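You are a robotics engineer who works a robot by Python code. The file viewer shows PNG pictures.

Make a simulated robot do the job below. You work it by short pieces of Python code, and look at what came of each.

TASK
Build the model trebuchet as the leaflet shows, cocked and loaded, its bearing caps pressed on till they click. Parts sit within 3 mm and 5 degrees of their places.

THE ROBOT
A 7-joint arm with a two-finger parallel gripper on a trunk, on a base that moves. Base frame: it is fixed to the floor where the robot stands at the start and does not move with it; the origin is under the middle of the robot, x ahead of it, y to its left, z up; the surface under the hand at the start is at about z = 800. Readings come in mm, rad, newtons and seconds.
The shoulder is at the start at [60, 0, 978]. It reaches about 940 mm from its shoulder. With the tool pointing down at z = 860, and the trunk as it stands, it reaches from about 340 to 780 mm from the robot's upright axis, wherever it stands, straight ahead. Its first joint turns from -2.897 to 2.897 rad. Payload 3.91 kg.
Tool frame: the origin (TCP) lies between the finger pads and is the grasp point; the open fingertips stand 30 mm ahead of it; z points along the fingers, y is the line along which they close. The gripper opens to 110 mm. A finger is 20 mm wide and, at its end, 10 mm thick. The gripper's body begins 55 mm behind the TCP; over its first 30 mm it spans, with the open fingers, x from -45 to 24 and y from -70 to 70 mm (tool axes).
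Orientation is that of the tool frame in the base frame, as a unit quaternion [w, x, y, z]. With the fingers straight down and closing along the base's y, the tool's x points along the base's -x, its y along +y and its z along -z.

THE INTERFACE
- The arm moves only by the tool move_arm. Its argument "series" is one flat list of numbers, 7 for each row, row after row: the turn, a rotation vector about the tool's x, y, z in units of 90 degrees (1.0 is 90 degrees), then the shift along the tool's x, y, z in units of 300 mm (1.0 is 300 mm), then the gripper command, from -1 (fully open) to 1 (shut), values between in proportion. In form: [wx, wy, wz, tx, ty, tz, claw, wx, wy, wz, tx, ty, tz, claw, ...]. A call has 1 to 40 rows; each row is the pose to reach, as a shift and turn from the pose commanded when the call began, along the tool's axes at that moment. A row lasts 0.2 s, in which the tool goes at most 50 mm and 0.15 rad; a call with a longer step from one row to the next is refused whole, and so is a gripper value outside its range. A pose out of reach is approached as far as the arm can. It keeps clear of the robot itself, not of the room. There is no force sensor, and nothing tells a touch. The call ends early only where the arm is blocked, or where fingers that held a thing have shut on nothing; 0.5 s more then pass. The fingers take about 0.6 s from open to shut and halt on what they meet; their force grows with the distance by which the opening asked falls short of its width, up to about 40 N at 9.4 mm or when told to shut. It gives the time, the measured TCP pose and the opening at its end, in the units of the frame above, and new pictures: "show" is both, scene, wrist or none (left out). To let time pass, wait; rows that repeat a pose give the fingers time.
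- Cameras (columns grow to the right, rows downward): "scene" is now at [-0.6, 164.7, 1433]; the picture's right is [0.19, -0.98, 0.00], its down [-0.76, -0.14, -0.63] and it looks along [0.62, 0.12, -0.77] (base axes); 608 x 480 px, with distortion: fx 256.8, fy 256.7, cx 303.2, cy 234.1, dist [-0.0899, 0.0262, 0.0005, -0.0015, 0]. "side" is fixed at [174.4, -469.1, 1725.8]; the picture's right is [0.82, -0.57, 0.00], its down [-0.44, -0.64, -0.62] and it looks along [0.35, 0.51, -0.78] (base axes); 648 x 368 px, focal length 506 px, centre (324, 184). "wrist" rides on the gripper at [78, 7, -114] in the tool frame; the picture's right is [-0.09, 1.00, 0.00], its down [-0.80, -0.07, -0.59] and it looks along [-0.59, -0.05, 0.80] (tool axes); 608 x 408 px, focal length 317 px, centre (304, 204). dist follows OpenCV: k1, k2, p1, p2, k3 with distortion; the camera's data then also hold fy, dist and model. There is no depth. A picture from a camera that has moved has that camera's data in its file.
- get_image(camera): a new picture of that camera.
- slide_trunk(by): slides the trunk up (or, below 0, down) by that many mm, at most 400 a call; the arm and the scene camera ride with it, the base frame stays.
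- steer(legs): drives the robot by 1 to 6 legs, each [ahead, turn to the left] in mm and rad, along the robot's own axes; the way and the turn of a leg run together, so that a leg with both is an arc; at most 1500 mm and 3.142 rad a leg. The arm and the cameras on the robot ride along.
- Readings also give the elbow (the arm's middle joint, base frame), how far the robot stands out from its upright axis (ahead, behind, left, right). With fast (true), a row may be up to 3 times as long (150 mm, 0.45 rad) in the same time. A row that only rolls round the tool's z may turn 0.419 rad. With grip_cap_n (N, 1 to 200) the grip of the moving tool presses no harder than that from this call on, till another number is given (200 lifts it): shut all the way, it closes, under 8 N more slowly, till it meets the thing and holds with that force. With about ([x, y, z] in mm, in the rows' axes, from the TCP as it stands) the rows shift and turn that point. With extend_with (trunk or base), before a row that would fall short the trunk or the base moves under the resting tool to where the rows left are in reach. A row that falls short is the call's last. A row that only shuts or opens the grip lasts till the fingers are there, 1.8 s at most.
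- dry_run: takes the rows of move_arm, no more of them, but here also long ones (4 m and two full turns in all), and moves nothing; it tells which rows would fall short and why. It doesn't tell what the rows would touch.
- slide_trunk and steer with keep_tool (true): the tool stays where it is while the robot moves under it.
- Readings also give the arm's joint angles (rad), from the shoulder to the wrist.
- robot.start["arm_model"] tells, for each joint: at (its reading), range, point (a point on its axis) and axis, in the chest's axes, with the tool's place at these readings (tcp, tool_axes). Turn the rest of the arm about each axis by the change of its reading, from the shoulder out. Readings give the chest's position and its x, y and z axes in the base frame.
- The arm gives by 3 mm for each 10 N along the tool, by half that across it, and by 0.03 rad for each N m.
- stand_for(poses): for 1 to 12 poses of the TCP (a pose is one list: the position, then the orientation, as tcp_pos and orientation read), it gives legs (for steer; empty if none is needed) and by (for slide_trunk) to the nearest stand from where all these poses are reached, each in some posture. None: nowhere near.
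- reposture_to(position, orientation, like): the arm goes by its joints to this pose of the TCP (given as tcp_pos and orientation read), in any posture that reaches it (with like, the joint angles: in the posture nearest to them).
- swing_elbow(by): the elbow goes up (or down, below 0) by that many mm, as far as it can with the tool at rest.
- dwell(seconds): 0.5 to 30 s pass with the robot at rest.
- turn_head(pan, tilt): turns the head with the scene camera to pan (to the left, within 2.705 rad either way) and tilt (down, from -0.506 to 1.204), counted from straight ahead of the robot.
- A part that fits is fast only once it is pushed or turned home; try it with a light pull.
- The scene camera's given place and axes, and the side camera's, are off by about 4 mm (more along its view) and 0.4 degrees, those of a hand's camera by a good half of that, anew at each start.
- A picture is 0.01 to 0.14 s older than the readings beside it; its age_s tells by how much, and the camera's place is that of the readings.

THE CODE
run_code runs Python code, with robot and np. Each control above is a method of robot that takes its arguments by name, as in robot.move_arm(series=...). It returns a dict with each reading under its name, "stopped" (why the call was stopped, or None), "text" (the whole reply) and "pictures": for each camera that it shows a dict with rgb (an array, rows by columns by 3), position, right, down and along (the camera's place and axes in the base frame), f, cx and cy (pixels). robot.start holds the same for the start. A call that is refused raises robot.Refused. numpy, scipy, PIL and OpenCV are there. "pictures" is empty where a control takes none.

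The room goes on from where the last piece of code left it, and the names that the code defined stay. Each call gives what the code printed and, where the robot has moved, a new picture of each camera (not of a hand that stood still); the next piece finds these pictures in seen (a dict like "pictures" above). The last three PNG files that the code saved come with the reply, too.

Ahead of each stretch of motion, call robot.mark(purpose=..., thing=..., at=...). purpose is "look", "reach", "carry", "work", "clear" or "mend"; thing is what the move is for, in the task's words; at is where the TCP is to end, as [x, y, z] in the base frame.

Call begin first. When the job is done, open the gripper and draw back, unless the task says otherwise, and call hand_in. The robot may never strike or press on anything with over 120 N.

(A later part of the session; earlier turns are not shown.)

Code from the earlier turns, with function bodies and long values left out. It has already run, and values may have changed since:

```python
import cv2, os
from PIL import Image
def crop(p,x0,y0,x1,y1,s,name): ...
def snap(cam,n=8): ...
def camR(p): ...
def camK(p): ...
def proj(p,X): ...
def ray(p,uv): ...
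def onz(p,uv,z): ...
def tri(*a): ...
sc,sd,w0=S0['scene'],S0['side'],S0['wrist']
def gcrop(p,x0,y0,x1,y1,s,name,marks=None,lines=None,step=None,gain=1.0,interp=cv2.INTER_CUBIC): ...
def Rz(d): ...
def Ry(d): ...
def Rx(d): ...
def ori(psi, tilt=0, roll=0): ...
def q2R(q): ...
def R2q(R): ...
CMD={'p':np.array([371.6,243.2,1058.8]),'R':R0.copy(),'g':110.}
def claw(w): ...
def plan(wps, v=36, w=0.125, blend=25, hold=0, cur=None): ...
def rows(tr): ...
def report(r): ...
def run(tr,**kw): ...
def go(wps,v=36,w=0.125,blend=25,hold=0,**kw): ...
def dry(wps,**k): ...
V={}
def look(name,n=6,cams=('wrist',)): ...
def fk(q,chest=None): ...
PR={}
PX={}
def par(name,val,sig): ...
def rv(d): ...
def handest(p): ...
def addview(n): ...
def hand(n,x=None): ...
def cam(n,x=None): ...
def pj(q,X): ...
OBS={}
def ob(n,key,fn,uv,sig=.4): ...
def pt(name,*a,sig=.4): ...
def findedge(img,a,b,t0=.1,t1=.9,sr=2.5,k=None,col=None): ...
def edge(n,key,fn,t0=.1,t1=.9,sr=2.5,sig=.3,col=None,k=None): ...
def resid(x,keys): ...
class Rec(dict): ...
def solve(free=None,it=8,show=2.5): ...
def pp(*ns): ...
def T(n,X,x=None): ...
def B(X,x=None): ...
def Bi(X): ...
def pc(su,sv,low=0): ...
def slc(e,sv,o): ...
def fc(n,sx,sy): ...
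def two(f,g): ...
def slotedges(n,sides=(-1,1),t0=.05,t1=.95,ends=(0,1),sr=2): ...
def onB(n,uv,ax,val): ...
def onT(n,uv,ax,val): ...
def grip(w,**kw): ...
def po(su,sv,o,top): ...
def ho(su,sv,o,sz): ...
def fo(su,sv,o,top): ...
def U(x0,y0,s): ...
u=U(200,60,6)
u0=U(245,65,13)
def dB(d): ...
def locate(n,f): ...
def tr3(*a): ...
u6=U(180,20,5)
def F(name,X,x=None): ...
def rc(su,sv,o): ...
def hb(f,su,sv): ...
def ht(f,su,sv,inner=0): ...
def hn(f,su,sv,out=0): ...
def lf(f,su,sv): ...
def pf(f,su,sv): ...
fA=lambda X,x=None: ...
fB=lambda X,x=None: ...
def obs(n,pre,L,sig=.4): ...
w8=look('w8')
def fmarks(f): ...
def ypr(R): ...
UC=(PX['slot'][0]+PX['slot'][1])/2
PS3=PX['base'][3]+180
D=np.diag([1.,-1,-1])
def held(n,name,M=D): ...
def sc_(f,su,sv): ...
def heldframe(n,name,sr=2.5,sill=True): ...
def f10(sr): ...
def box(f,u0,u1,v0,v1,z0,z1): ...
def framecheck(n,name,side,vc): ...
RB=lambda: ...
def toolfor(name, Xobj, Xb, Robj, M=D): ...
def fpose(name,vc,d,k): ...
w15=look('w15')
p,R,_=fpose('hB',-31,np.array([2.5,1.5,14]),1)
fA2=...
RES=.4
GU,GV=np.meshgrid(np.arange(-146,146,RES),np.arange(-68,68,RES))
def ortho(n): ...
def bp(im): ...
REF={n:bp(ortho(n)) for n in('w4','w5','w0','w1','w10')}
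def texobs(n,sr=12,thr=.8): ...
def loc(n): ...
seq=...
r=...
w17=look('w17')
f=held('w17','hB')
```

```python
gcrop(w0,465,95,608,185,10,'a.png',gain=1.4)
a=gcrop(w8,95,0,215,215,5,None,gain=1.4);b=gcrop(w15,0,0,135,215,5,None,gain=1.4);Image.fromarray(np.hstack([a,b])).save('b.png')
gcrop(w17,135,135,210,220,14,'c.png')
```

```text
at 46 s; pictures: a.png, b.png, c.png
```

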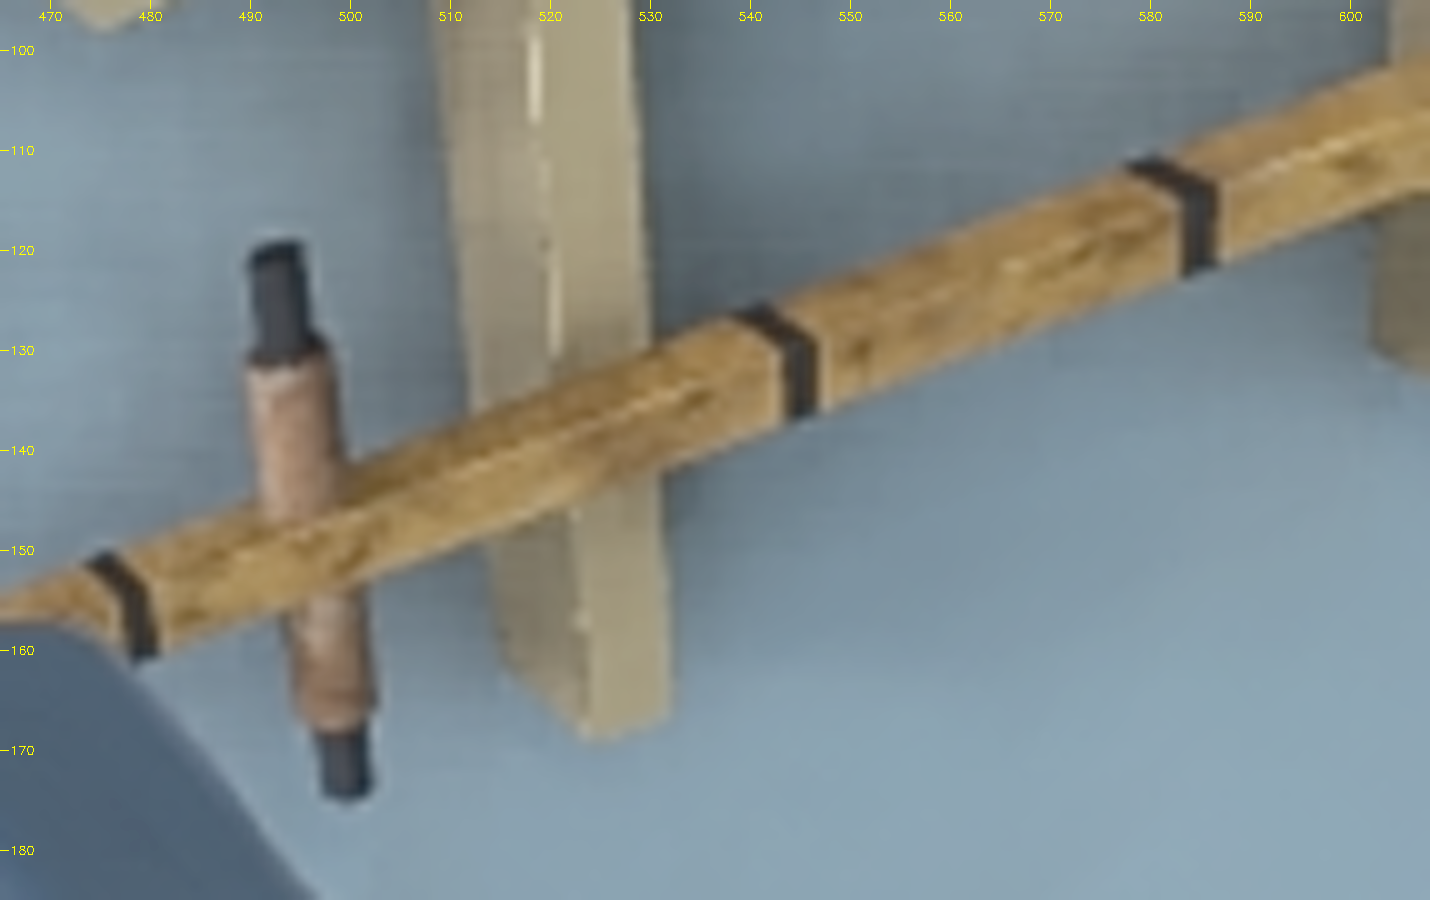

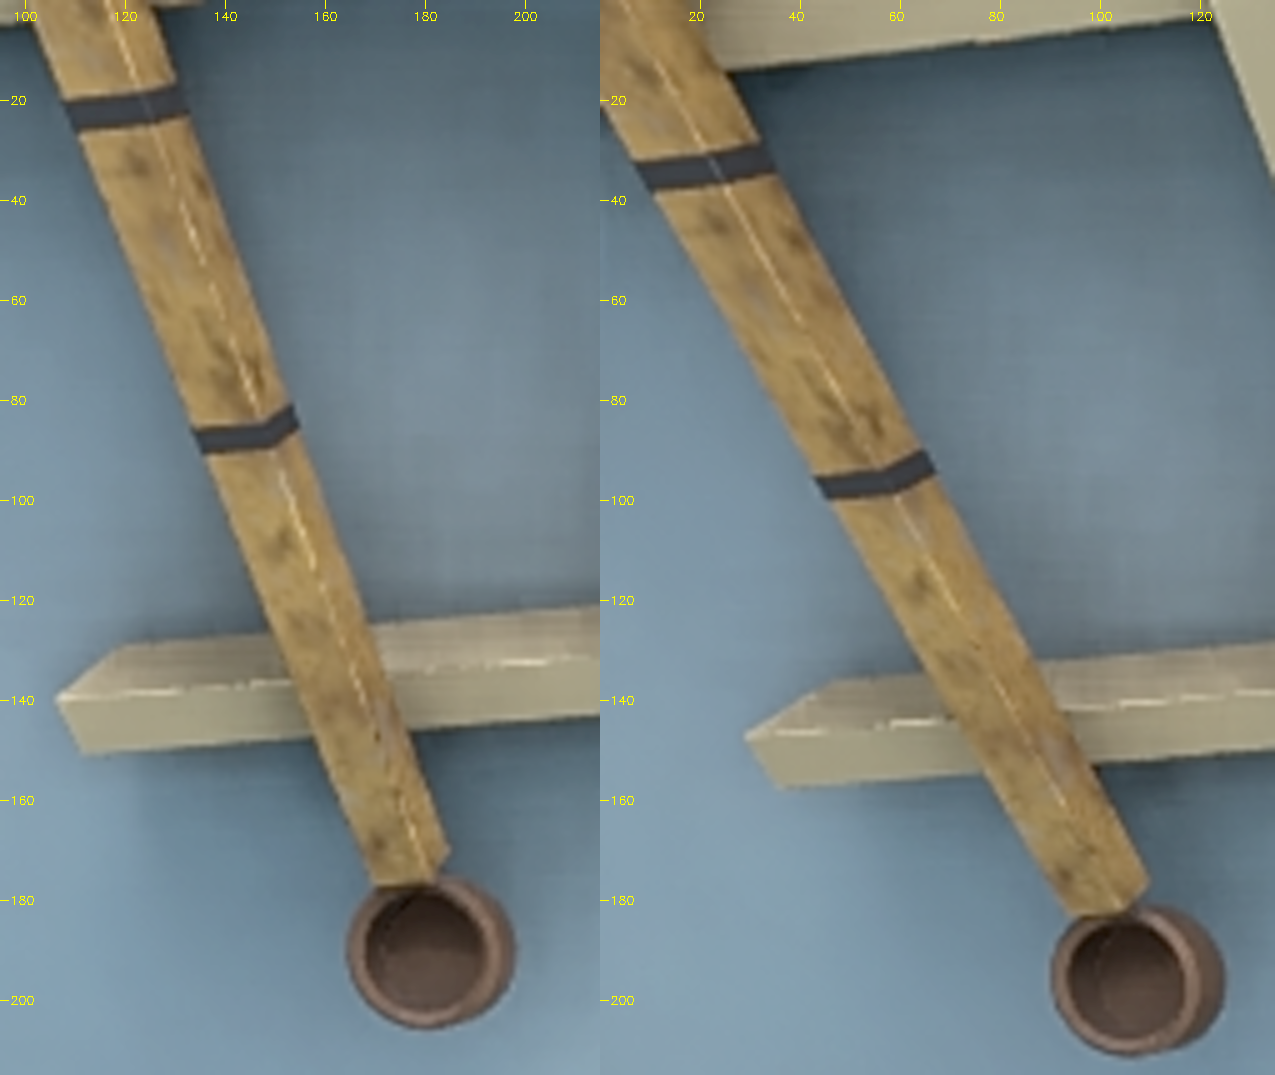

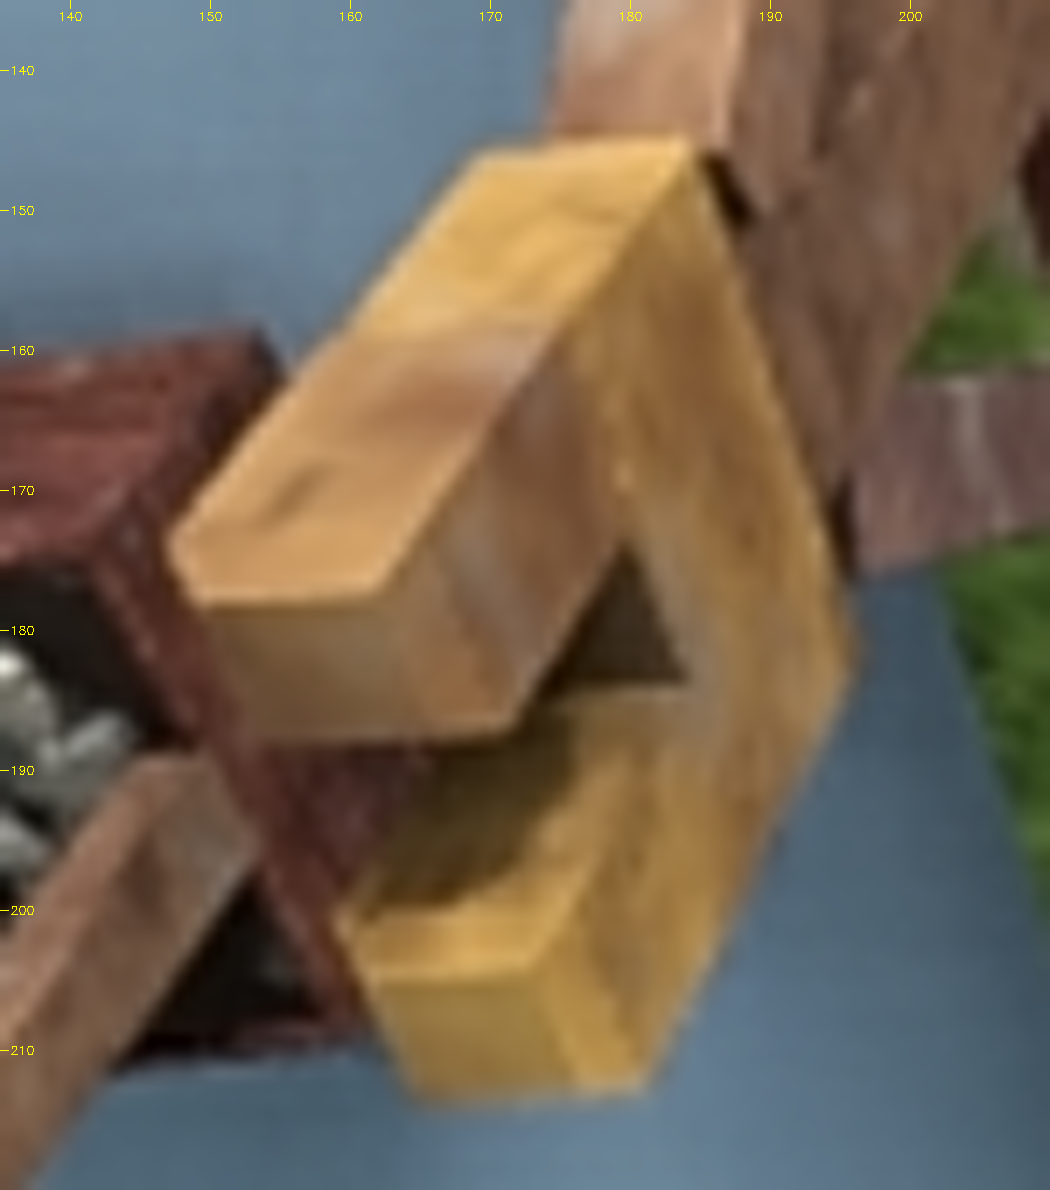

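```python
uA=U(465,95,10);u8b=U(95,0,5);u15=lambda a,b:((a-600)/5,b/5);u6c=U(100,105,10);u17=U(135,135,14);u4b=U(500,130,8);u15a=U(200,0,5)
obs('w15','rk',[(rc(1,-1,1),u15a(424,63)),(rc(1,-1,-1),u15a(535,53)),(rc(-1,-1,-1),u15a(591,838)),(rc(-1,1,-1),u15a(176,869)),(rc(-1,1,1),u15a(97,875))],.5)
X,e=tr3(('w0',uA(277,255)),('w6',u6c(846,218)));Y,e2=tr3(('w0',uA(346,790)),('w6',u6c(533,706)));print(X,Y,e,e2)
par('arm',list((X+Y)/2)+[-69,0,0],np.array([5,5,5,5,.2,.2]));par('beam',[5,5,37,25.5],2);par('bands',[22,-53,-94,-166,48,-176],10)
fM=lambda X,x=None:F('arm',X,x)
def ax(f,s,sh=0): return lambda x:f([0,s*x['beam'][3 if sh else 2],0],x)
def bd(f,i,sv,sz): return lambda x:f([x['bands'][i],sv*(x['beam'][0]+(.2 if i<3 else 0)),sz*(x['beam'][1]+(.2 if i<3 else 0))],x)
obs('w0','arm',[(ax(fM,-1),uA(277,255)),(ax(fM,1),uA(346,790)),(ax(fM,-1,1),uA(288,352)),(ax(fM,1,1),uA(337,712)),(bd(fM,0,-1,-1),uA(98,558)),(bd(fM,0,1,1),uA(145,660)),(bd(fM,1,-1,-1),uA(748,308)),(bd(fM,1,1,1),uA(801,419)),(bd(fM,2,-1,-1),uA(1143,158)),(bd(fM,2,1,1),uA(1199,274))],.5)
obs('w6','arm',[(ax(fM,-1),u6c(846,218)),(ax(fM,1),u6c(533,706)),(ax(fM,-1,1),u6c(786,305)),(ax(fM,1,1),u6c(581,634)),(bd(fM,0,-1,-1),u6c(533,307)),(bd(fM,0,1,1),u6c(457,410)),(bd(fM,4,-1,-1),u6c(265,140))],.5)
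obs('w8','arm',[(bd(fM,1,1,1),u8b(68,117)),(bd(fM,1,-1,-1),u8b(186,98)),(bd(fM,2,1,1),u8b(197,442)),(bd(fM,2,-1,-1),u8b(297,415)),(bd(fM,3,1,1),u8b(376,886)),(bd(fM,3,-1,-1),u8b(452,853))],.5)
obs('w15','arm',[(bd(fM,1,1,1),u15(643,179)),(bd(fM,1,-1,-1),u15(771,157)),(bd(fM,2,1,1),u15(819,489)),(bd(fM,2,-1,-1),u15(932,460)),(bd(fM,3,1,1),u15(1071,917)),(bd(fM,3,-1,-1),u15(1151,883))],.5)
obs('w4','arm',[(ax(fM,-1),u4b(322,745)),(bd(fM,1,-1,-1),u4b(600,876)),(bd(fM,1,1,1),u4b(635,999)),(bd(fM,1,-1,1),u4b(676,936))],.5)
obs('w17','fA2',[(hb(fA2,1,1),u17(474,150)),(hb(fA2,1,-1),u17(693,133)),(hb(fA2,-1,-1),u17(866,655)),(ht(fA2,1,1),u17(202,609)),(ht(fA2,1,-1),u17(378,594)),(ht(fA2,1,1,1),u17(255,745)),(ht(fA2,-1,1,1),u17(365,985)),(ht(fA2,-1,-1,1),u17(527,971)),(ht(fA2,-1,1),u17(418,1108)),(ht(fA2,-1,-1),u17(578,1097)),(hn(fA2,1,-1),u17(628,532)),(hn(fA2,-1,-1),u17(690,684))],.5)
solve(['arm','beam','bands','h_w15','fA2','head'],show=3);pp('arm','beam','bands','fA2','head');print(Bi(PX['arm'][:3]),Bi(PX['fA2'][:3]))
def Fi(name,X): b=PX[name];return (np.array(X)-b[:3])@Rz(b[3])
X,e=tr3(('w8',u8b(426,952)),('w15',u15(1126,980)),('w6',u6(560,1060)));print('cup rim',Fi('arm',X),e)
def onF(name,n,uv,a,val):
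    q=cam(n);o=Fi(name,q['position']);d=ray(q,uv)@Rz(PX[name][3]);return o+d*(val-o[a])/d[a]
for uv in[(262,235),(340,240),(298,175),(225,178),(215,262)]: print('hook near',onF('arm','w6',u6c(*uv),1,-5))
for uv in[(122,240),(140,260),(180,305),(200,327),(310,312)]: print('hook far',onF('arm','w6',u6c(*uv),1,5))
print('notch',onB('w17',u17(628,532),1,27.3),onB('w17',u17(690,684),1,27.3))
print('rest',onB('w0',u0(1265,440),1,7.8),onB('w0',u0(1160,490),1,7.8),onB('w4',u(1161,345),1,-7.8))
```

```text
[450.54 450.52 827.28] [524.23 478.38 826.46] [array([-0.1, -0.5]), array([-0.3,  0.4])] [array([0., 0.]), array([ 0., -0.])]
rms 1.02
  big ('w7', 'fA9') [-0.01  2.26]
  big ('w7', 'fB2') [-0.74 -3.17]
  big ('w6', 'fA2') [-1.21 -2.68]
  big ('w6', 'fB5') [1.69 1.58]
  big ('w17', 'fA22') [-0.12 -4.24]
arm [487.04 464.23 827.41 -69.1   -0.07  -0.05] +- [0.19 0.21 0.25 0.13 0.19 0.17]
beam [ 4.93  4.82 38.94 26.26] +- [0.13 0.17 0.31 0.36]
bands [  21.89  -50.48  -90.35 -163.44   51.56 -176.  ] +- [ 0.32  0.22  0.25  0.4   0.52 10.  ]
fA2 [473.92 165.61 944.87 -69.15   0.91  -0.02] +- [0.13 0.28 0.35 0.19 0.3  0.1 ]
head [ 9.8   4.06 31.32  2.72  4.47  3.16 14.45] +- [0.03 0.02 0.11 0.04 0.04 0.13 0.24]
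[-227.43  149.57    6.96] [ 47.    31.1  124.42]
cup rim [-176.53    0.13    5.66] [array([-0.1,  0.2]), array([0.5, 0.3]), array([-0.4, -0.1])]
hook near [45.02 -5.    9.63]
hook near [39.71 -5.    2.97]
hook near [47.06 -5.   -3.2 ]
hook near [51.36 -5.    4.4 ]
hook near [46.03 -5.   17.93]
hook far [56.06  5.    9.36]
hook far [53.53  5.   10.71]
hook far [47.87  5.   13.79]
hook far [45.08  5.   15.26]
hook far [38.99  5.    2.99]
notch [ 50.09  27.3  109.73] [ 43.65  27.3  109.34]
rest [-85.33   7.8   27.  ] [-76.44   7.8   27.15] [-84.96  -7.8   28.11]
at 46 s; pictures: none, as the robot has not moved
```

```python
p,R,_=fpose('hB',-31,np.array([0,-.1,-12]),0)
robot.mark(purpose='clear',thing='near A-frame',at=list(p+[0,0,55]))
r=run([(p,R,0)]);r=grip(24)
Ra=ori(PX['arm'][3]+180,15);g=fM([-58,0,0])-22*Ra[:,2]
robot.mark(purpose='reach',thing='throwing arm',at=list(g))
r=go([(p+[0,0,58],R,24,25),(B([-50,5,190]),ori(PS3,4),28),(g-70*Ra[:,2],Ra,30),(g-20*Ra[:,2],Ra,28,25),(g,Ra,26,12)],blend=25)
w18=look('w18',cams=('wrist','side'));addview('w18')
t,R=hand('w18');print(R.T@(fM([-58,0,0])-t))
def amarks(f): return [g_(PX) for g_ in[ax(f,1),ax(f,-1),ax(f,1,1),ax(f,-1,1),bd(f,1,1,1),bd(f,1,-1,1),bd(f,2,1,1),bd(f,2,-1,1)]]
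gcrop(cam('w18'),170,0,420,250,5,'a.png',marks=amarks(fM))
```

```text
t 46.4 tcp [416.4, 144.1, 949.3] err [0.48 1.18 0.91] rot [-0.03  0.07 -0.01] w 7.1 stop None q [-0.365, 0.138, 0.017, 2.126, -0.005, 0.874, -1.55] chest 977.2
t 46.9 tcp [416.7, 142.9, 947.7] err [ 0.78 -0.02 -0.69] rot [ 0.04  0.17 -0.01] w 24.1 stop None q [-0.367, 0.14, 0.017, 2.128, -0.005, 0.871, -1.548] chest 977.4
t 51.0 tcp [466.8, 514.5, 848.9] err [-1.58  1.41  0.3 ] rot [-0.16  0.17  0.08] w 27.2 stop None q [-0.747, 0.864, 0.14, 1.26, 0.161, 0.913, -1.196] chest 977.2
[ 0.64 -0.58 22.03]
at 51 s; pictures: scene, wrist, side, a.png
```

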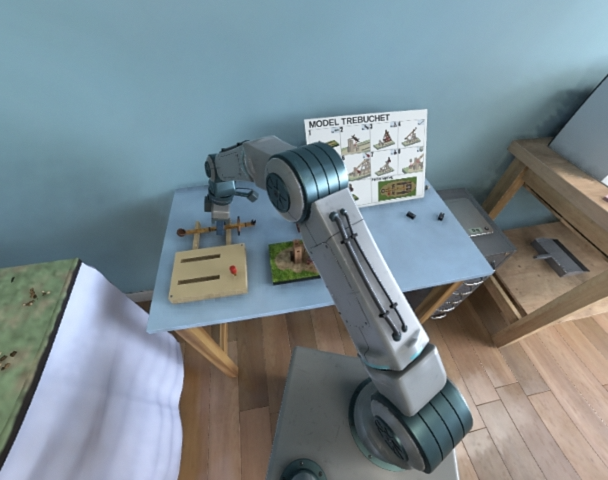

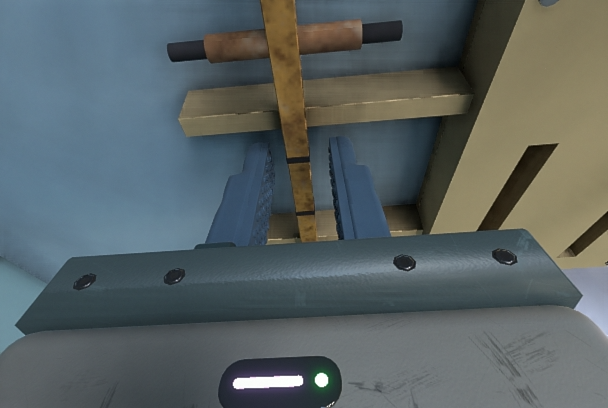

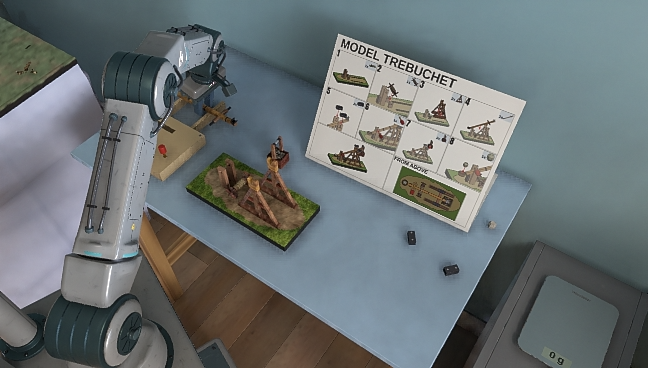

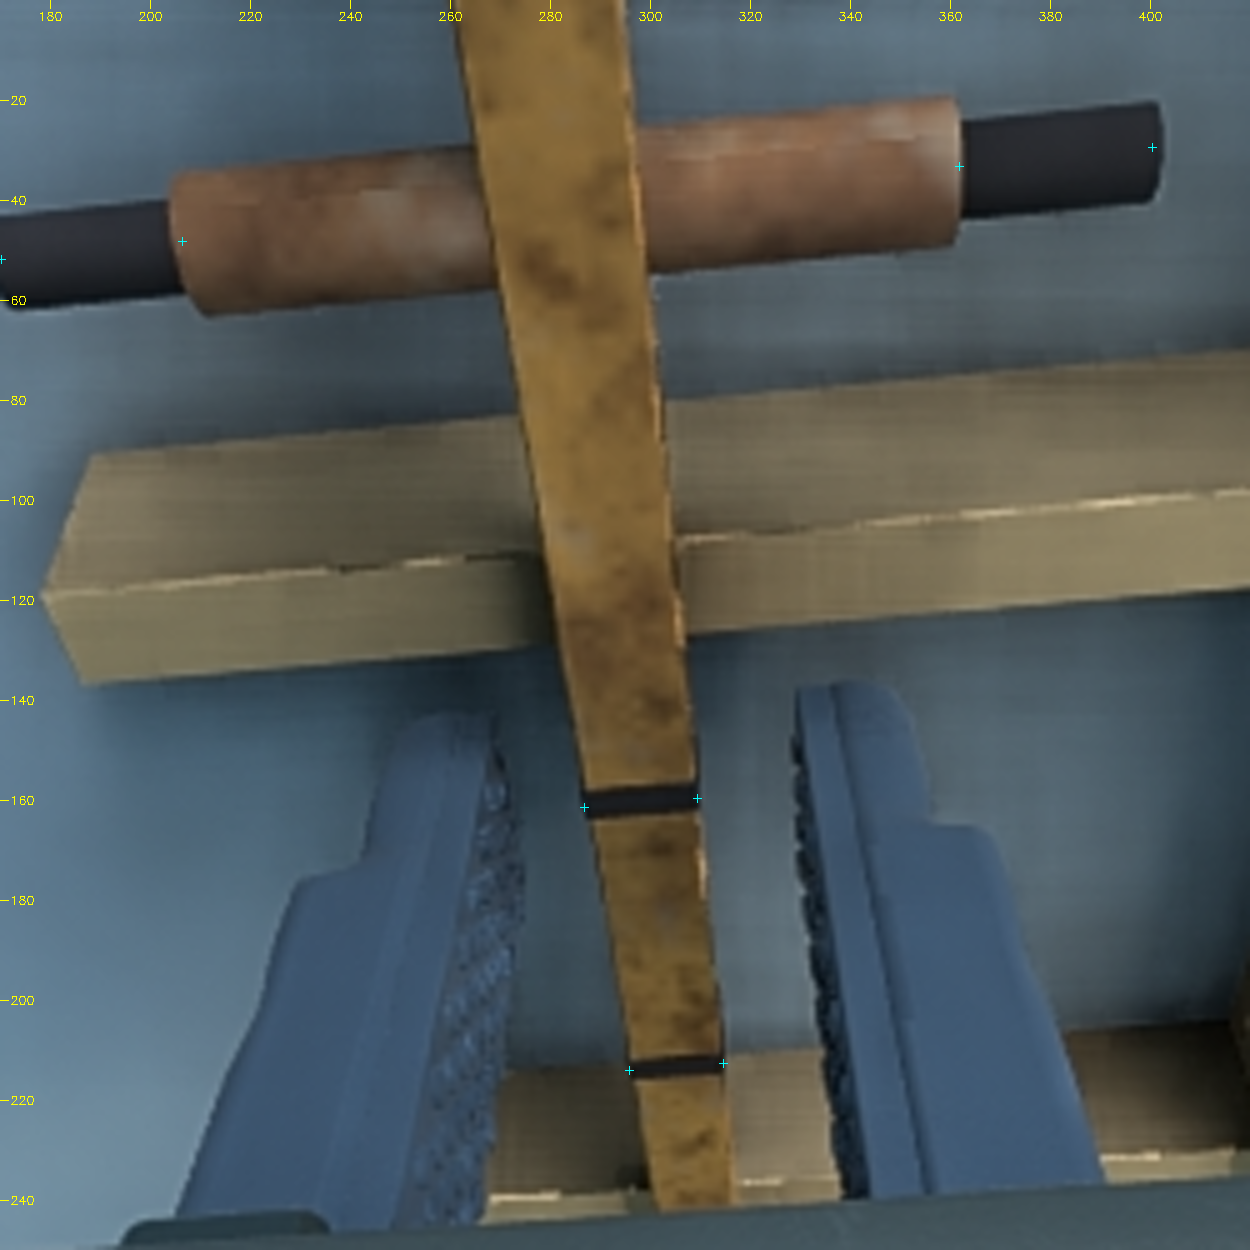

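```python
u18=U(170,0,5)
obs('w18','arm',[(ax(fM,-1),u18(1155,151)),(ax(fM,-1,1),u18(955,170)),(ax(fM,1,1),u18(191,245)),(bd(fM,1,1,1),u18(586,806)),(bd(fM,1,-1,1),u18(698,794)),(bd(fM,2,1,1),u18(633,1070)),(bd(fM,2,-1,1),u18(724,1063))],.4)
solve(['arm','beam','bands','h_w18'],show=3);pp('arm','beam','bands','h_w18')
t,R=hand('w18');MA=Ry(15)@D
if np.abs(MA-R.T@Rz(PX['arm'][3])).max()>.05: MA=Ry(-15)@D
o=R.T@(PX['arm'][:3]-t);e=ypr(R.T@Rz(PX['arm'][3])@MA.T);print(o,e)
par('hM',[o[0],-.05,o[2],0,e[1],0],np.array([.5,.4,.5,.4,.3,.3]))
r=grip(0)
def apose(X,th): p,R=toolfor('hM',[0,0,0],X,Ry(-th),MA);return (p,R,0)
if 7<r['gripper_width']<11:
    robot.mark(purpose='carry',thing='throwing arm',at=list(apose([UC,0,112.6],30.5)[0]))
    r=go([(CMD['p']+[0,0,30],None,0,18),apose([-190,125,125],8),apose([-30,25,190],20),apose([UC,0,180],27),apose([UC,0,143],29)+(14,)],blend=25)
    w19=look('w19',cams=('wrist','side','scene'));addview('w19');loc('w19')
    par('fB2',list(B([UC,-31,124.4]))+[PX['base'][3],0,0],np.array([.5,1,.3,.2,.7,.1]));fB2=lambda X,x=None:F('fB2',X,x)
    gcrop(cam('w19'),150,0,430,250,5,'a.png',marks=amarks(held('w19','hM',MA))+fmarks(fA2)+fmarks(fB2))
```

```text
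rms 0.55
arm [487.   464.4  827.36 -69.07  -0.06  -0.02] +- [0.16 0.17 0.22 0.09 0.17 0.14]
beam [ 4.9   4.8  39.05 25.95] +- [0.08 0.14 0.17 0.12]
bands [  22.07  -50.24  -90.19 -163.23   51.75 -176.  ] +- [ 0.3   0.17  0.21  0.33  0.51 10.  ]
h_w18 [ 0.2  -0.11  0.14  0.   -0.   -0.01] +- [0.16 0.19 0.25 0.07 0.07 0.06]
[56.37 -0.36  7.28] [ 0.18 -0.04  0.01]
t 51.5 tcp [466.8, 514.7, 848.5] err [-1.58  1.61 -0.1 ] rot [-0.16  0.17  0.08] w 8.7 stop None q [-0.749, 0.864, 0.14, 1.258, 0.161, 0.915, -1.196] chest 977.2
t 55.1 tcp [424.0, 208.0, 956.4] err [-0.85  1.04 -0.43] rot [-0.31 -0.11  0.02] w 8.7 stop None q [-0.684, 0.246, -0.058, 1.976, -0.267, 1.002, -1.154] chest 977.4
w19 tex 65 of 65 shift [ 0.17 -0.15] sd [0.14 0.12]
rms 0.27
w19 tex 85 of 86 shift [ 0.03 -0.03] sd [0.1  0.23]
rms 0.35
w19 h [ 0.12  0.12  0.31  0.01 -0.01 -0.04] hand-cmd [-1.26  0.76 -0.01] [ 0.01 -0.14  0.  ]
at 55 s; pictures: scene, wrist, side, a.png
```

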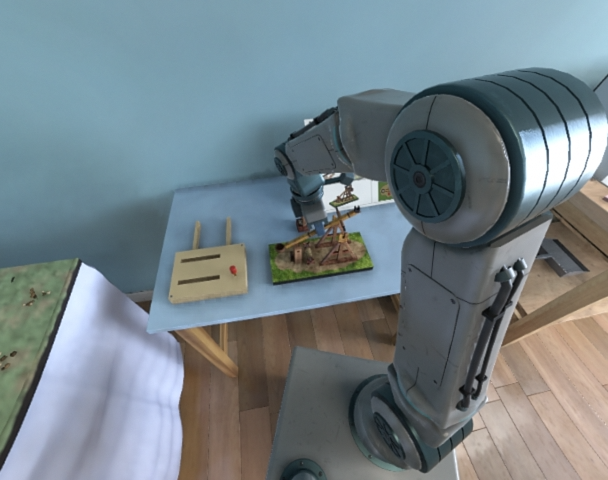

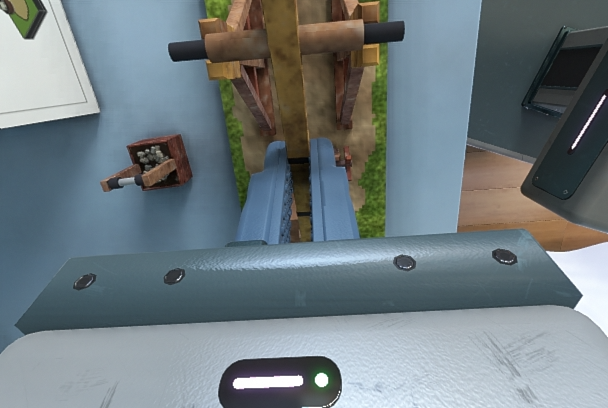

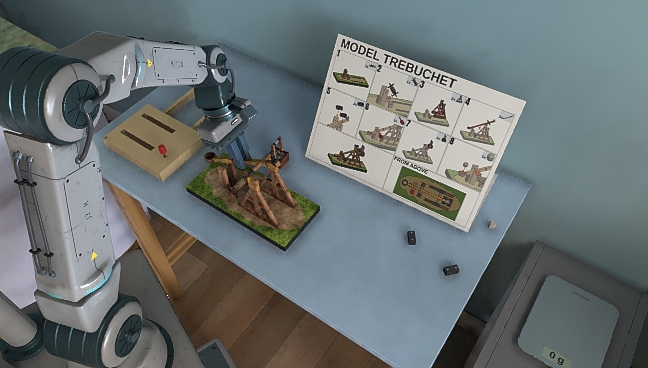

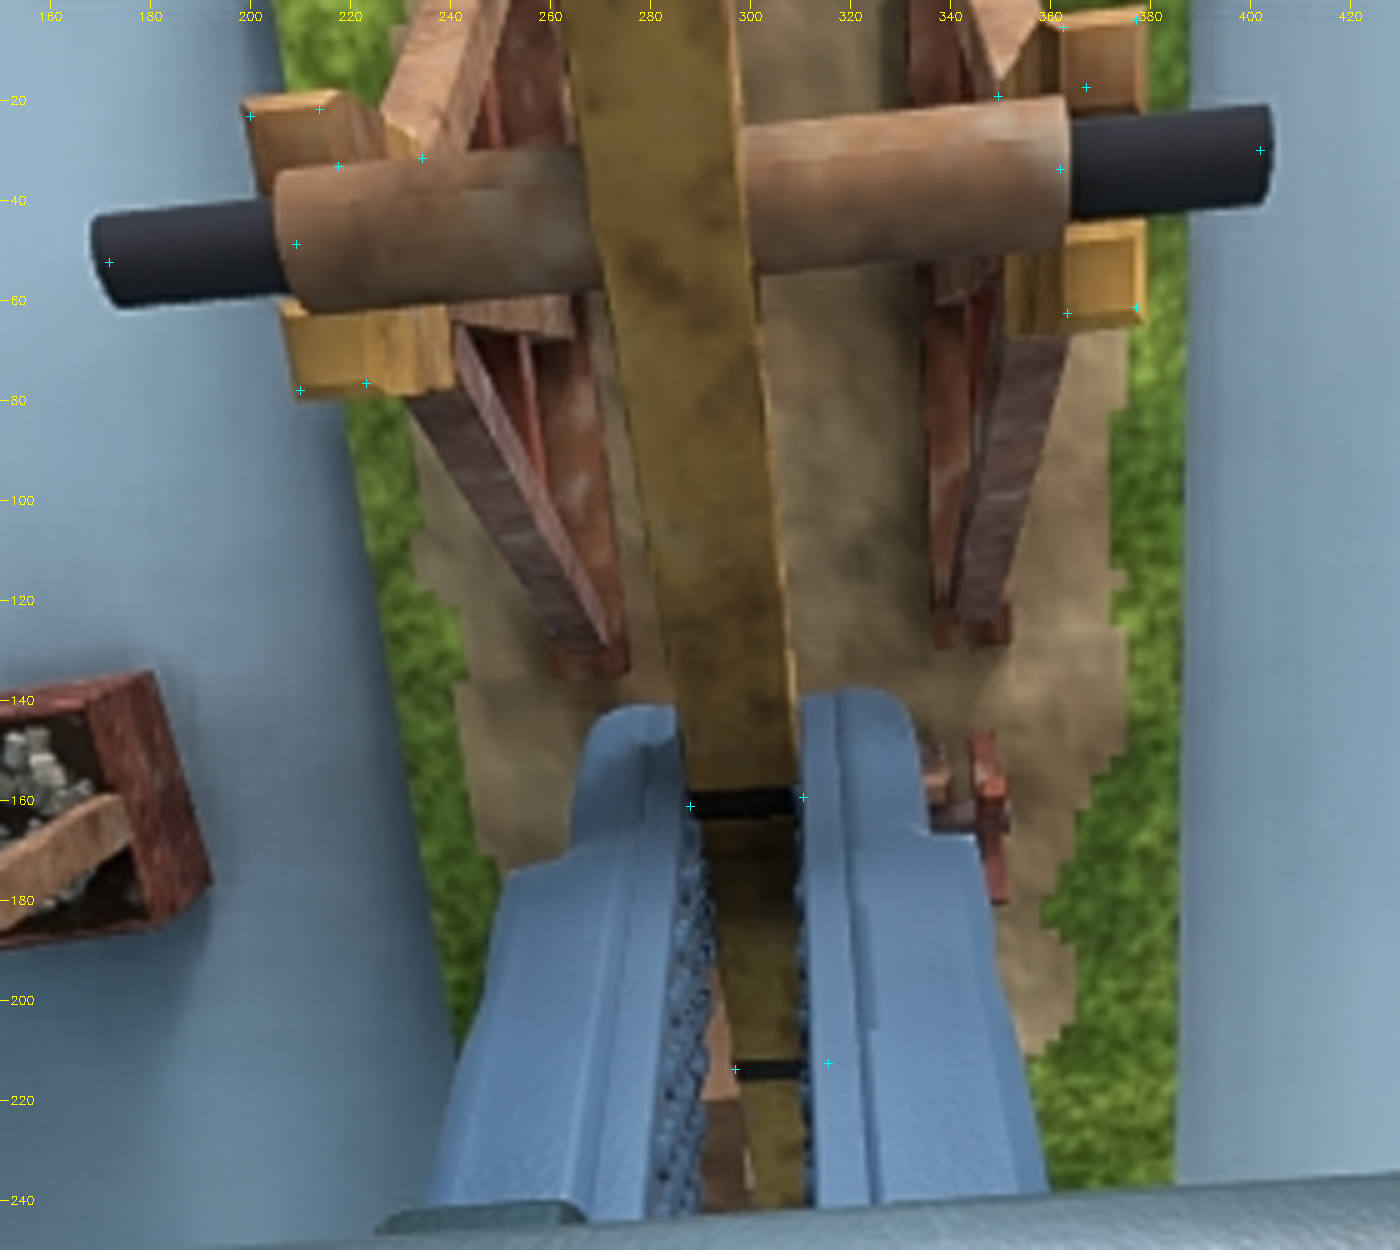

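```python
u19=U(150,0,5);f=held('w19','hM',MA)
obs('w19','hM',[(ax(f,-1),u19(1266,153)),(ax(f,1),u19(101,262)),(ax(f,-1,1),u19(1063,171)),(ax(f,1,1),u19(293,242)),(bd(f,1,1,1),u19(688,806))],.3)
solve(['hM']);pp('hM');print(Bi(f([[0,31,0],[0,-31,0],[-131,0,0]])))
for nm,uv in dict(A1=(252,108),A2=(322,103),A3=(298,402),A4=(365,397),B1=(1062,25),B2=(1134,20),B3=(1064,319),B4=(1134,314)).items(): print(nm,onB('w19',u19(*uv),2,124.4))
```

```text
rms 0.86
hM [56.5   0.02  6.38  0.03  0.26  0.23] +- [0.05 0.07 0.18 0.34 0.21 0.08]
[[ 46.1   31.68 144.08]
 [ 45.86 -30.31 143.98]
 [-68.09   1.22  79.63]]
A1 [ 57.33  33.55 124.4 ]
A2 [ 57.18  28.11 124.4 ]
A3 [ 36.28  34.18 124.4 ]
A4 [ 36.19  28.63 124.4 ]
B1 [ 57.31 -28.23 124.4 ]
B2 [ 57.16 -33.56 124.4 ]
B3 [ 37.17 -28.07 124.4 ]
B4 [ 37.06 -33.59 124.4 ]
at 55 s; pictures: none, as the robot has not moved
```

```python
r=go([apose([47.5,-.3,129],29.5)+(9,),apose([47.4,-.2,113],30)+(4,)],blend=3)
w20=look('w20',cams=('wrist','side','scene'));addview('w20');loc('w20')
f=held('w20','hM',MA);print(Bi(f([[0,31,0],[0,-31,0],[-131,0,0]])))
gcrop(cam('w20'),150,0,430,250,5,'a.png',marks=amarks(f))
gcrop(V['w20_scene'],260,195,375,290,10,'b.png',gain=1.3)
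```

```text
t 56.8 tcp [424.4, 206.3, 926.1] err [-0.2  -0.32  0.86] rot [ 0.05 -0.   -0.11] w 8.7 stop None q [-0.686, 0.291, -0.058, 2.018, -0.29, 0.925, -1.121] chest 977.4
w20 tex 60 of 60 shift [ 0.16 -0.36] sd [0.16 0.18]
rms 0.36
w20 tex 69 of 70 shift [ 0.03 -0.01] sd [0.12 0.21]
rms 0.39
w20 h [ 0.29  0.17  0.43  0.   -0.03 -0.06] hand-cmd [ 0.17 -0.27  0.47] [-0.04  0.04 -0.18]
[[ 47.67  30.36 113.41]
 [ 47.48 -31.64 113.45]
 [-65.92  -0.33  48.01]]
at 57 s; pictures: scene, wrist, side, a.png, b.png
```

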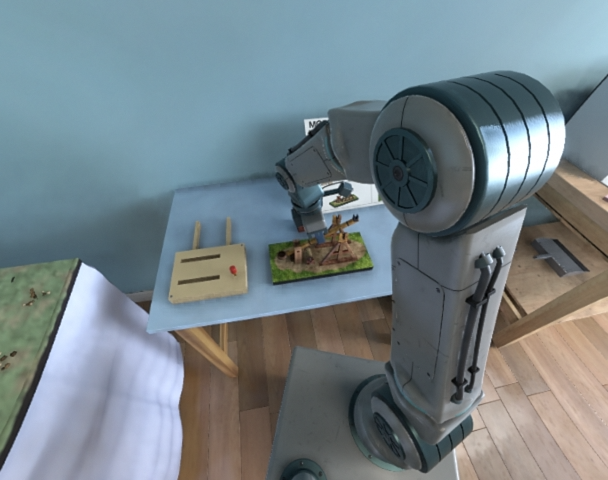

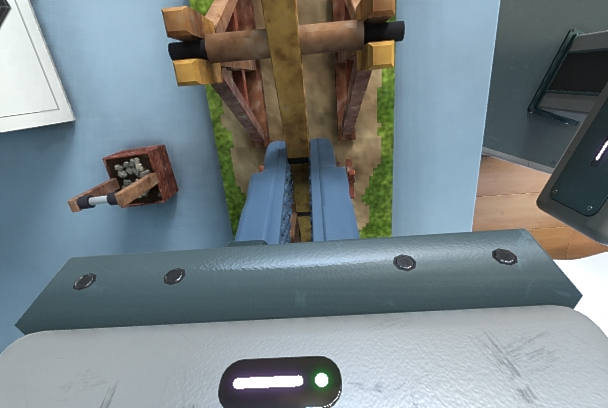

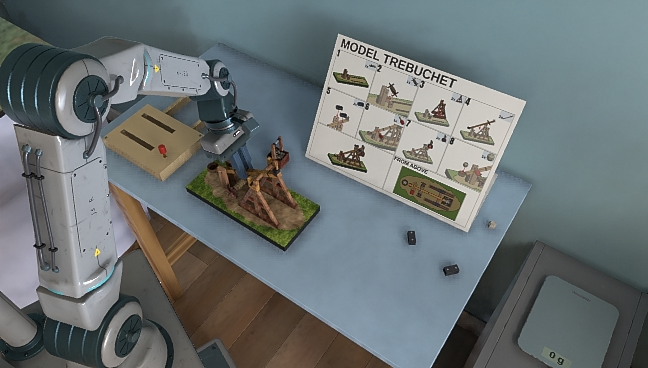

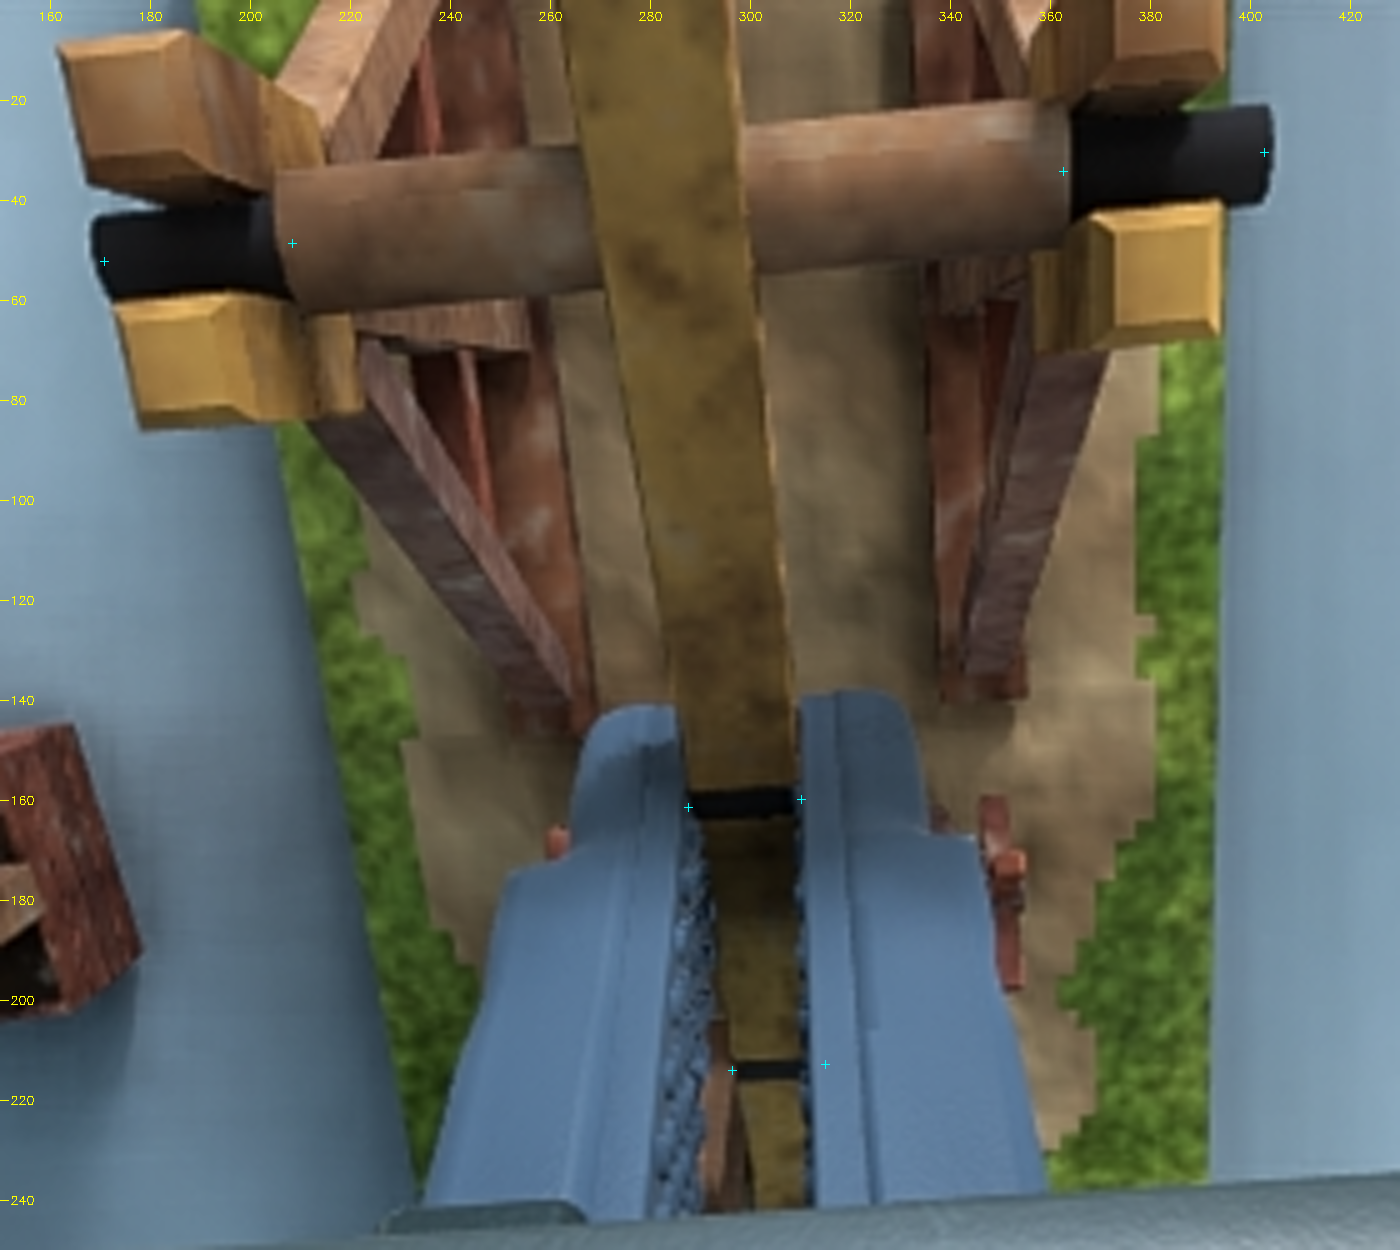

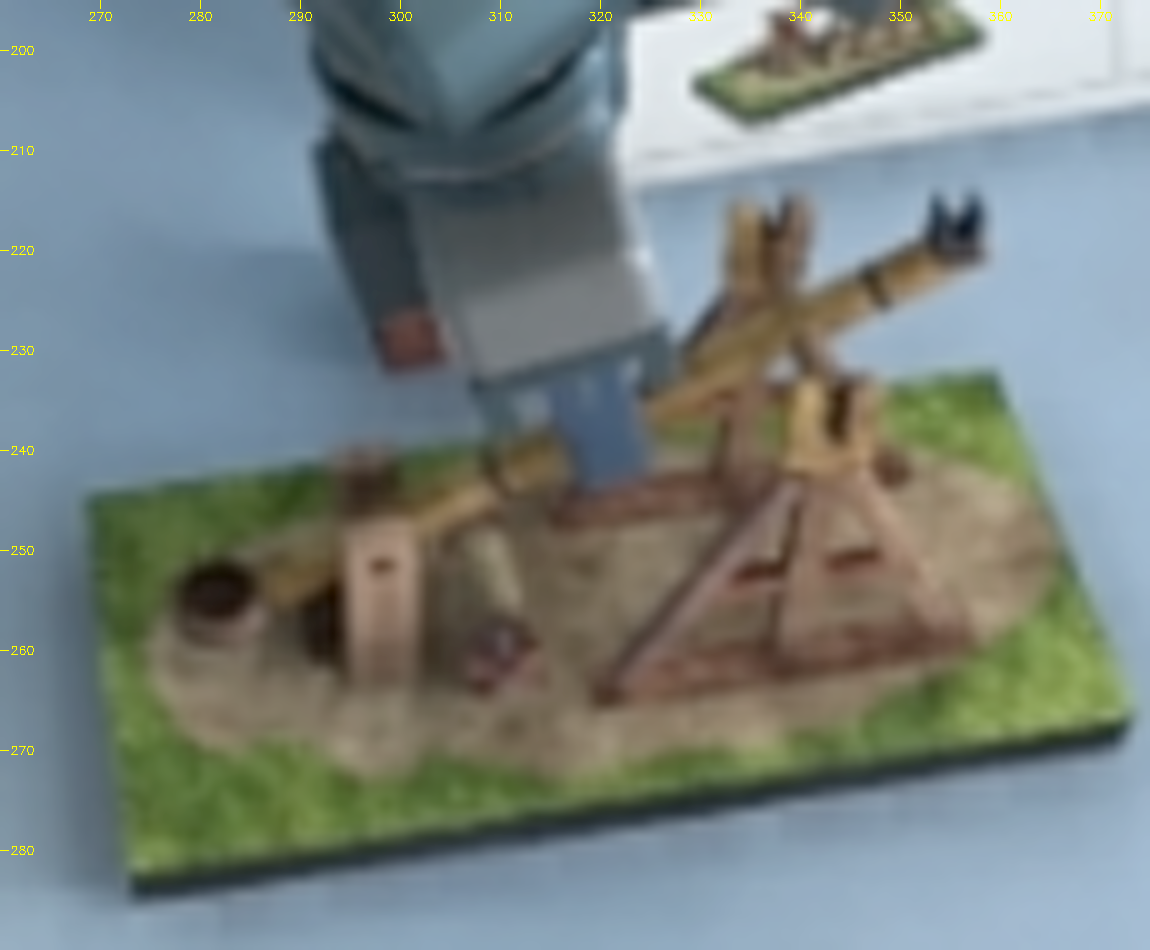

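```python
ZT=PX['base'][2]-PX['plate'][2];print(ZT)
q=cam('w0_side');caps={}
for nm,a,b in[('cap1',(411.5,232.5),(412.5,239.6)),('cap2',(447.8,269.4),(455.9,267.7))]:
    A,Bb=onz(q,a,ZT+11),onz(q,b,ZT+11);d=A-Bb;caps[nm]=((A+Bb)/2,np.degrees(np.arctan2(d[1],d[0])));print(nm,caps[nm],np.linalg.norm(d),Bi((A+Bb)/2))
ST=onz(q,(492.2,224.9),ZT+8);print('stone',ST,Bi(ST))
for nm,a,b in[('TL',(338.4,33.4),(303.7,119.5)),('TR',(526.6,101.4),(427.7,109.5)),('BL',(305,156),(314,215)),('BR',(467.6,232.4),(424.5,197))]:
    X,e=tr3(('w0_side',a),('w0_scene',b));print(nm,X,Bi(X),e)
gcrop(V['w2_scene'],295,100,450,230,8,'a.png')
```

```text
802.3503808817895
cap1 (array([659.12, -85.08, 813.35]), np.float64(56.04613475853329)) 17.96961861245159 [347.16 115.03  -7.09]
cap2 (array([ 674.4 , -191.11,  813.35]), np.float64(158.25309091606502)) 17.55946646179133 [451.7   91.59  -7.09]
stone [ 823.18 -161.24  810.35] [476.7  241.27 -10.09]
TL [ 738.2   304.21 1066.14] [ 11.45 327.4  245.69] [array([ 0. , -0.2]), array([0. , 0.1])]
TR [ 904.96  -83.29 1066.85] [432.93 345.43 246.41] [array([-0.1,  0.5]), array([-0.1, -0.3])]
BL [599.36 242.1  806.14] [ 20.12 175.54 -14.31] [array([-0.1,  0.3]), array([-0.1, -0.2])]
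BR [ 766.85 -144.01  807.96] [440.56 194.76 -12.49] [array([ 0., -0.]), array([0., 0.])]
at 57 s; pictures: a.png
```

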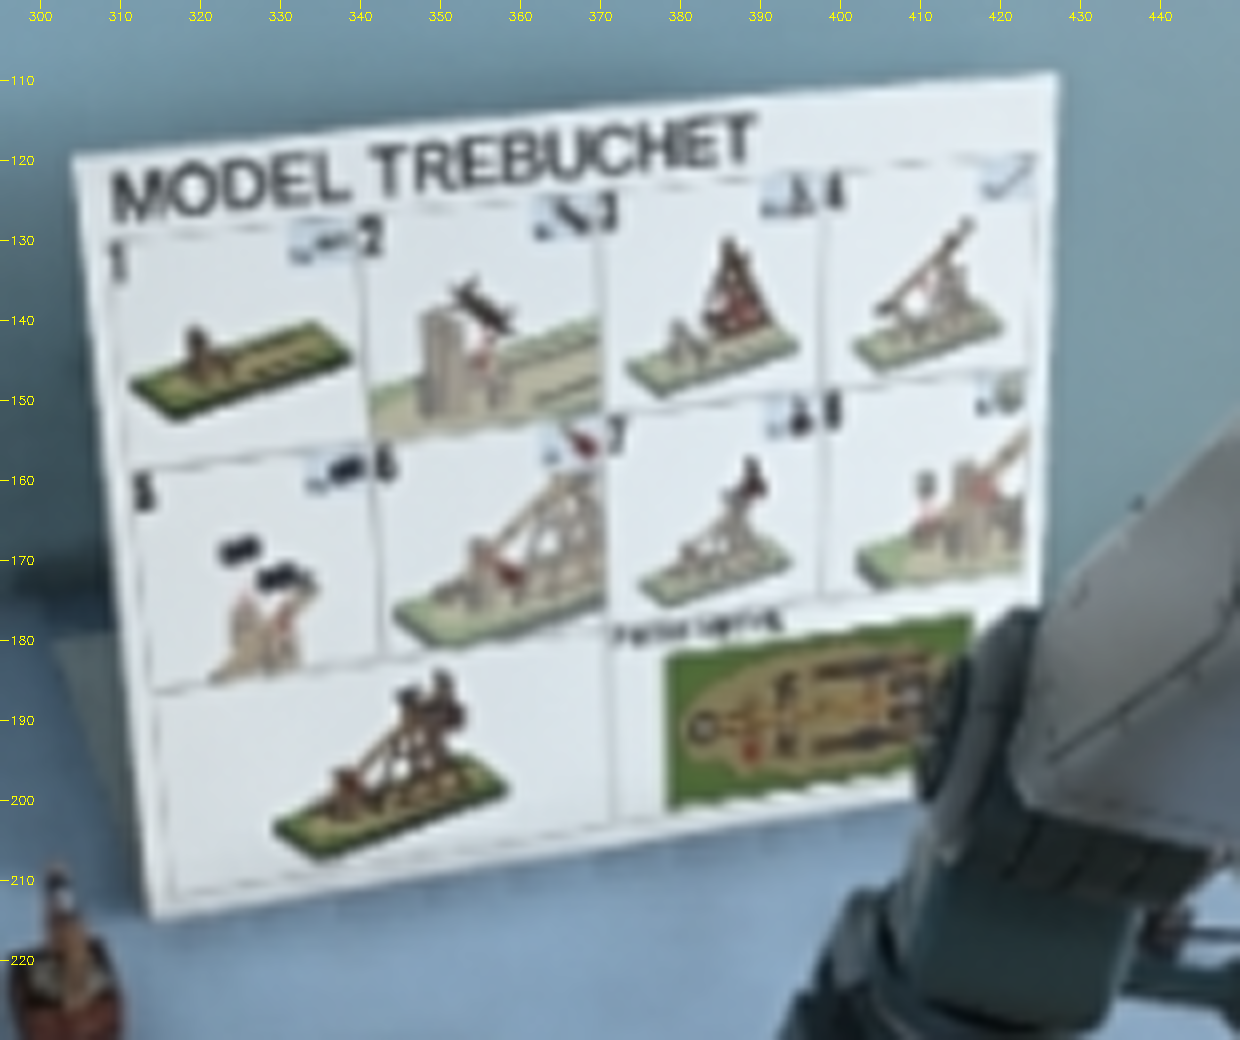

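```python
r=run([apose([47.2,0,112],30.7)])
p,R=CMD['p'].copy(),CMD['R'].copy()
robot.mark(purpose='clear',thing='throwing arm',at=list(p-60*R[:,2]))
r=grip(20)
c1,ps1=caps['cap1'];Rc=ori(ps1)
robot.mark(purpose='reach',thing='first bearing cap',at=[c1[0],c1[1],836])
r=go([(p-30*R[:,2],R,20,22),(B([-5,0,215]),ori(PS3-5,-5),24),(B([140,25,215]),ori(95),30),([c1[0]-8,c1[1]+8,925],Rc,36),([c1[0],c1[1],872],Rc,36,25)],blend=25)
w21=look('w21',cams=('wrist','side','scene'));addview('w21')
gcrop(cam('w21'),250,90,350,180,12,'a.png',marks=[c1],gain=2)
gcrop(V['w21_side'],195,145,300,235,12,'b.png',gain=1.3)
```

```text
t 57.5 tcp [425.0, 207.2, 924.3] err [0.25 0.42 0.74] rot [ 0.09 -0.04 -0.17] w 8.7 stop None q [-0.693, 0.297, -0.061, 2.014, -0.304, 0.927, -1.108] chest 977.5
t 58.0 tcp [425.9, 207.4, 923.2] err [ 1.15  0.62 -0.36] rot [-0.    0.02 -0.18] w 20.1 stop None q [-0.695, 0.3, -0.061, 2.014, -0.305, 0.925, -1.105] chest 977.4
t 62.1 tcp [658.6, -87.2, 872.2] err [-0.52 -2.12  0.2 ] rot [ 0.11 -0.2  -0.25] w 35.9 stop None q [-0.084, 0.784, -0.375, 1.374, 0.307, 1.04, -1.321] chest 977.2
at 62 s; pictures: scene, wrist, side, a.png, b.png
```

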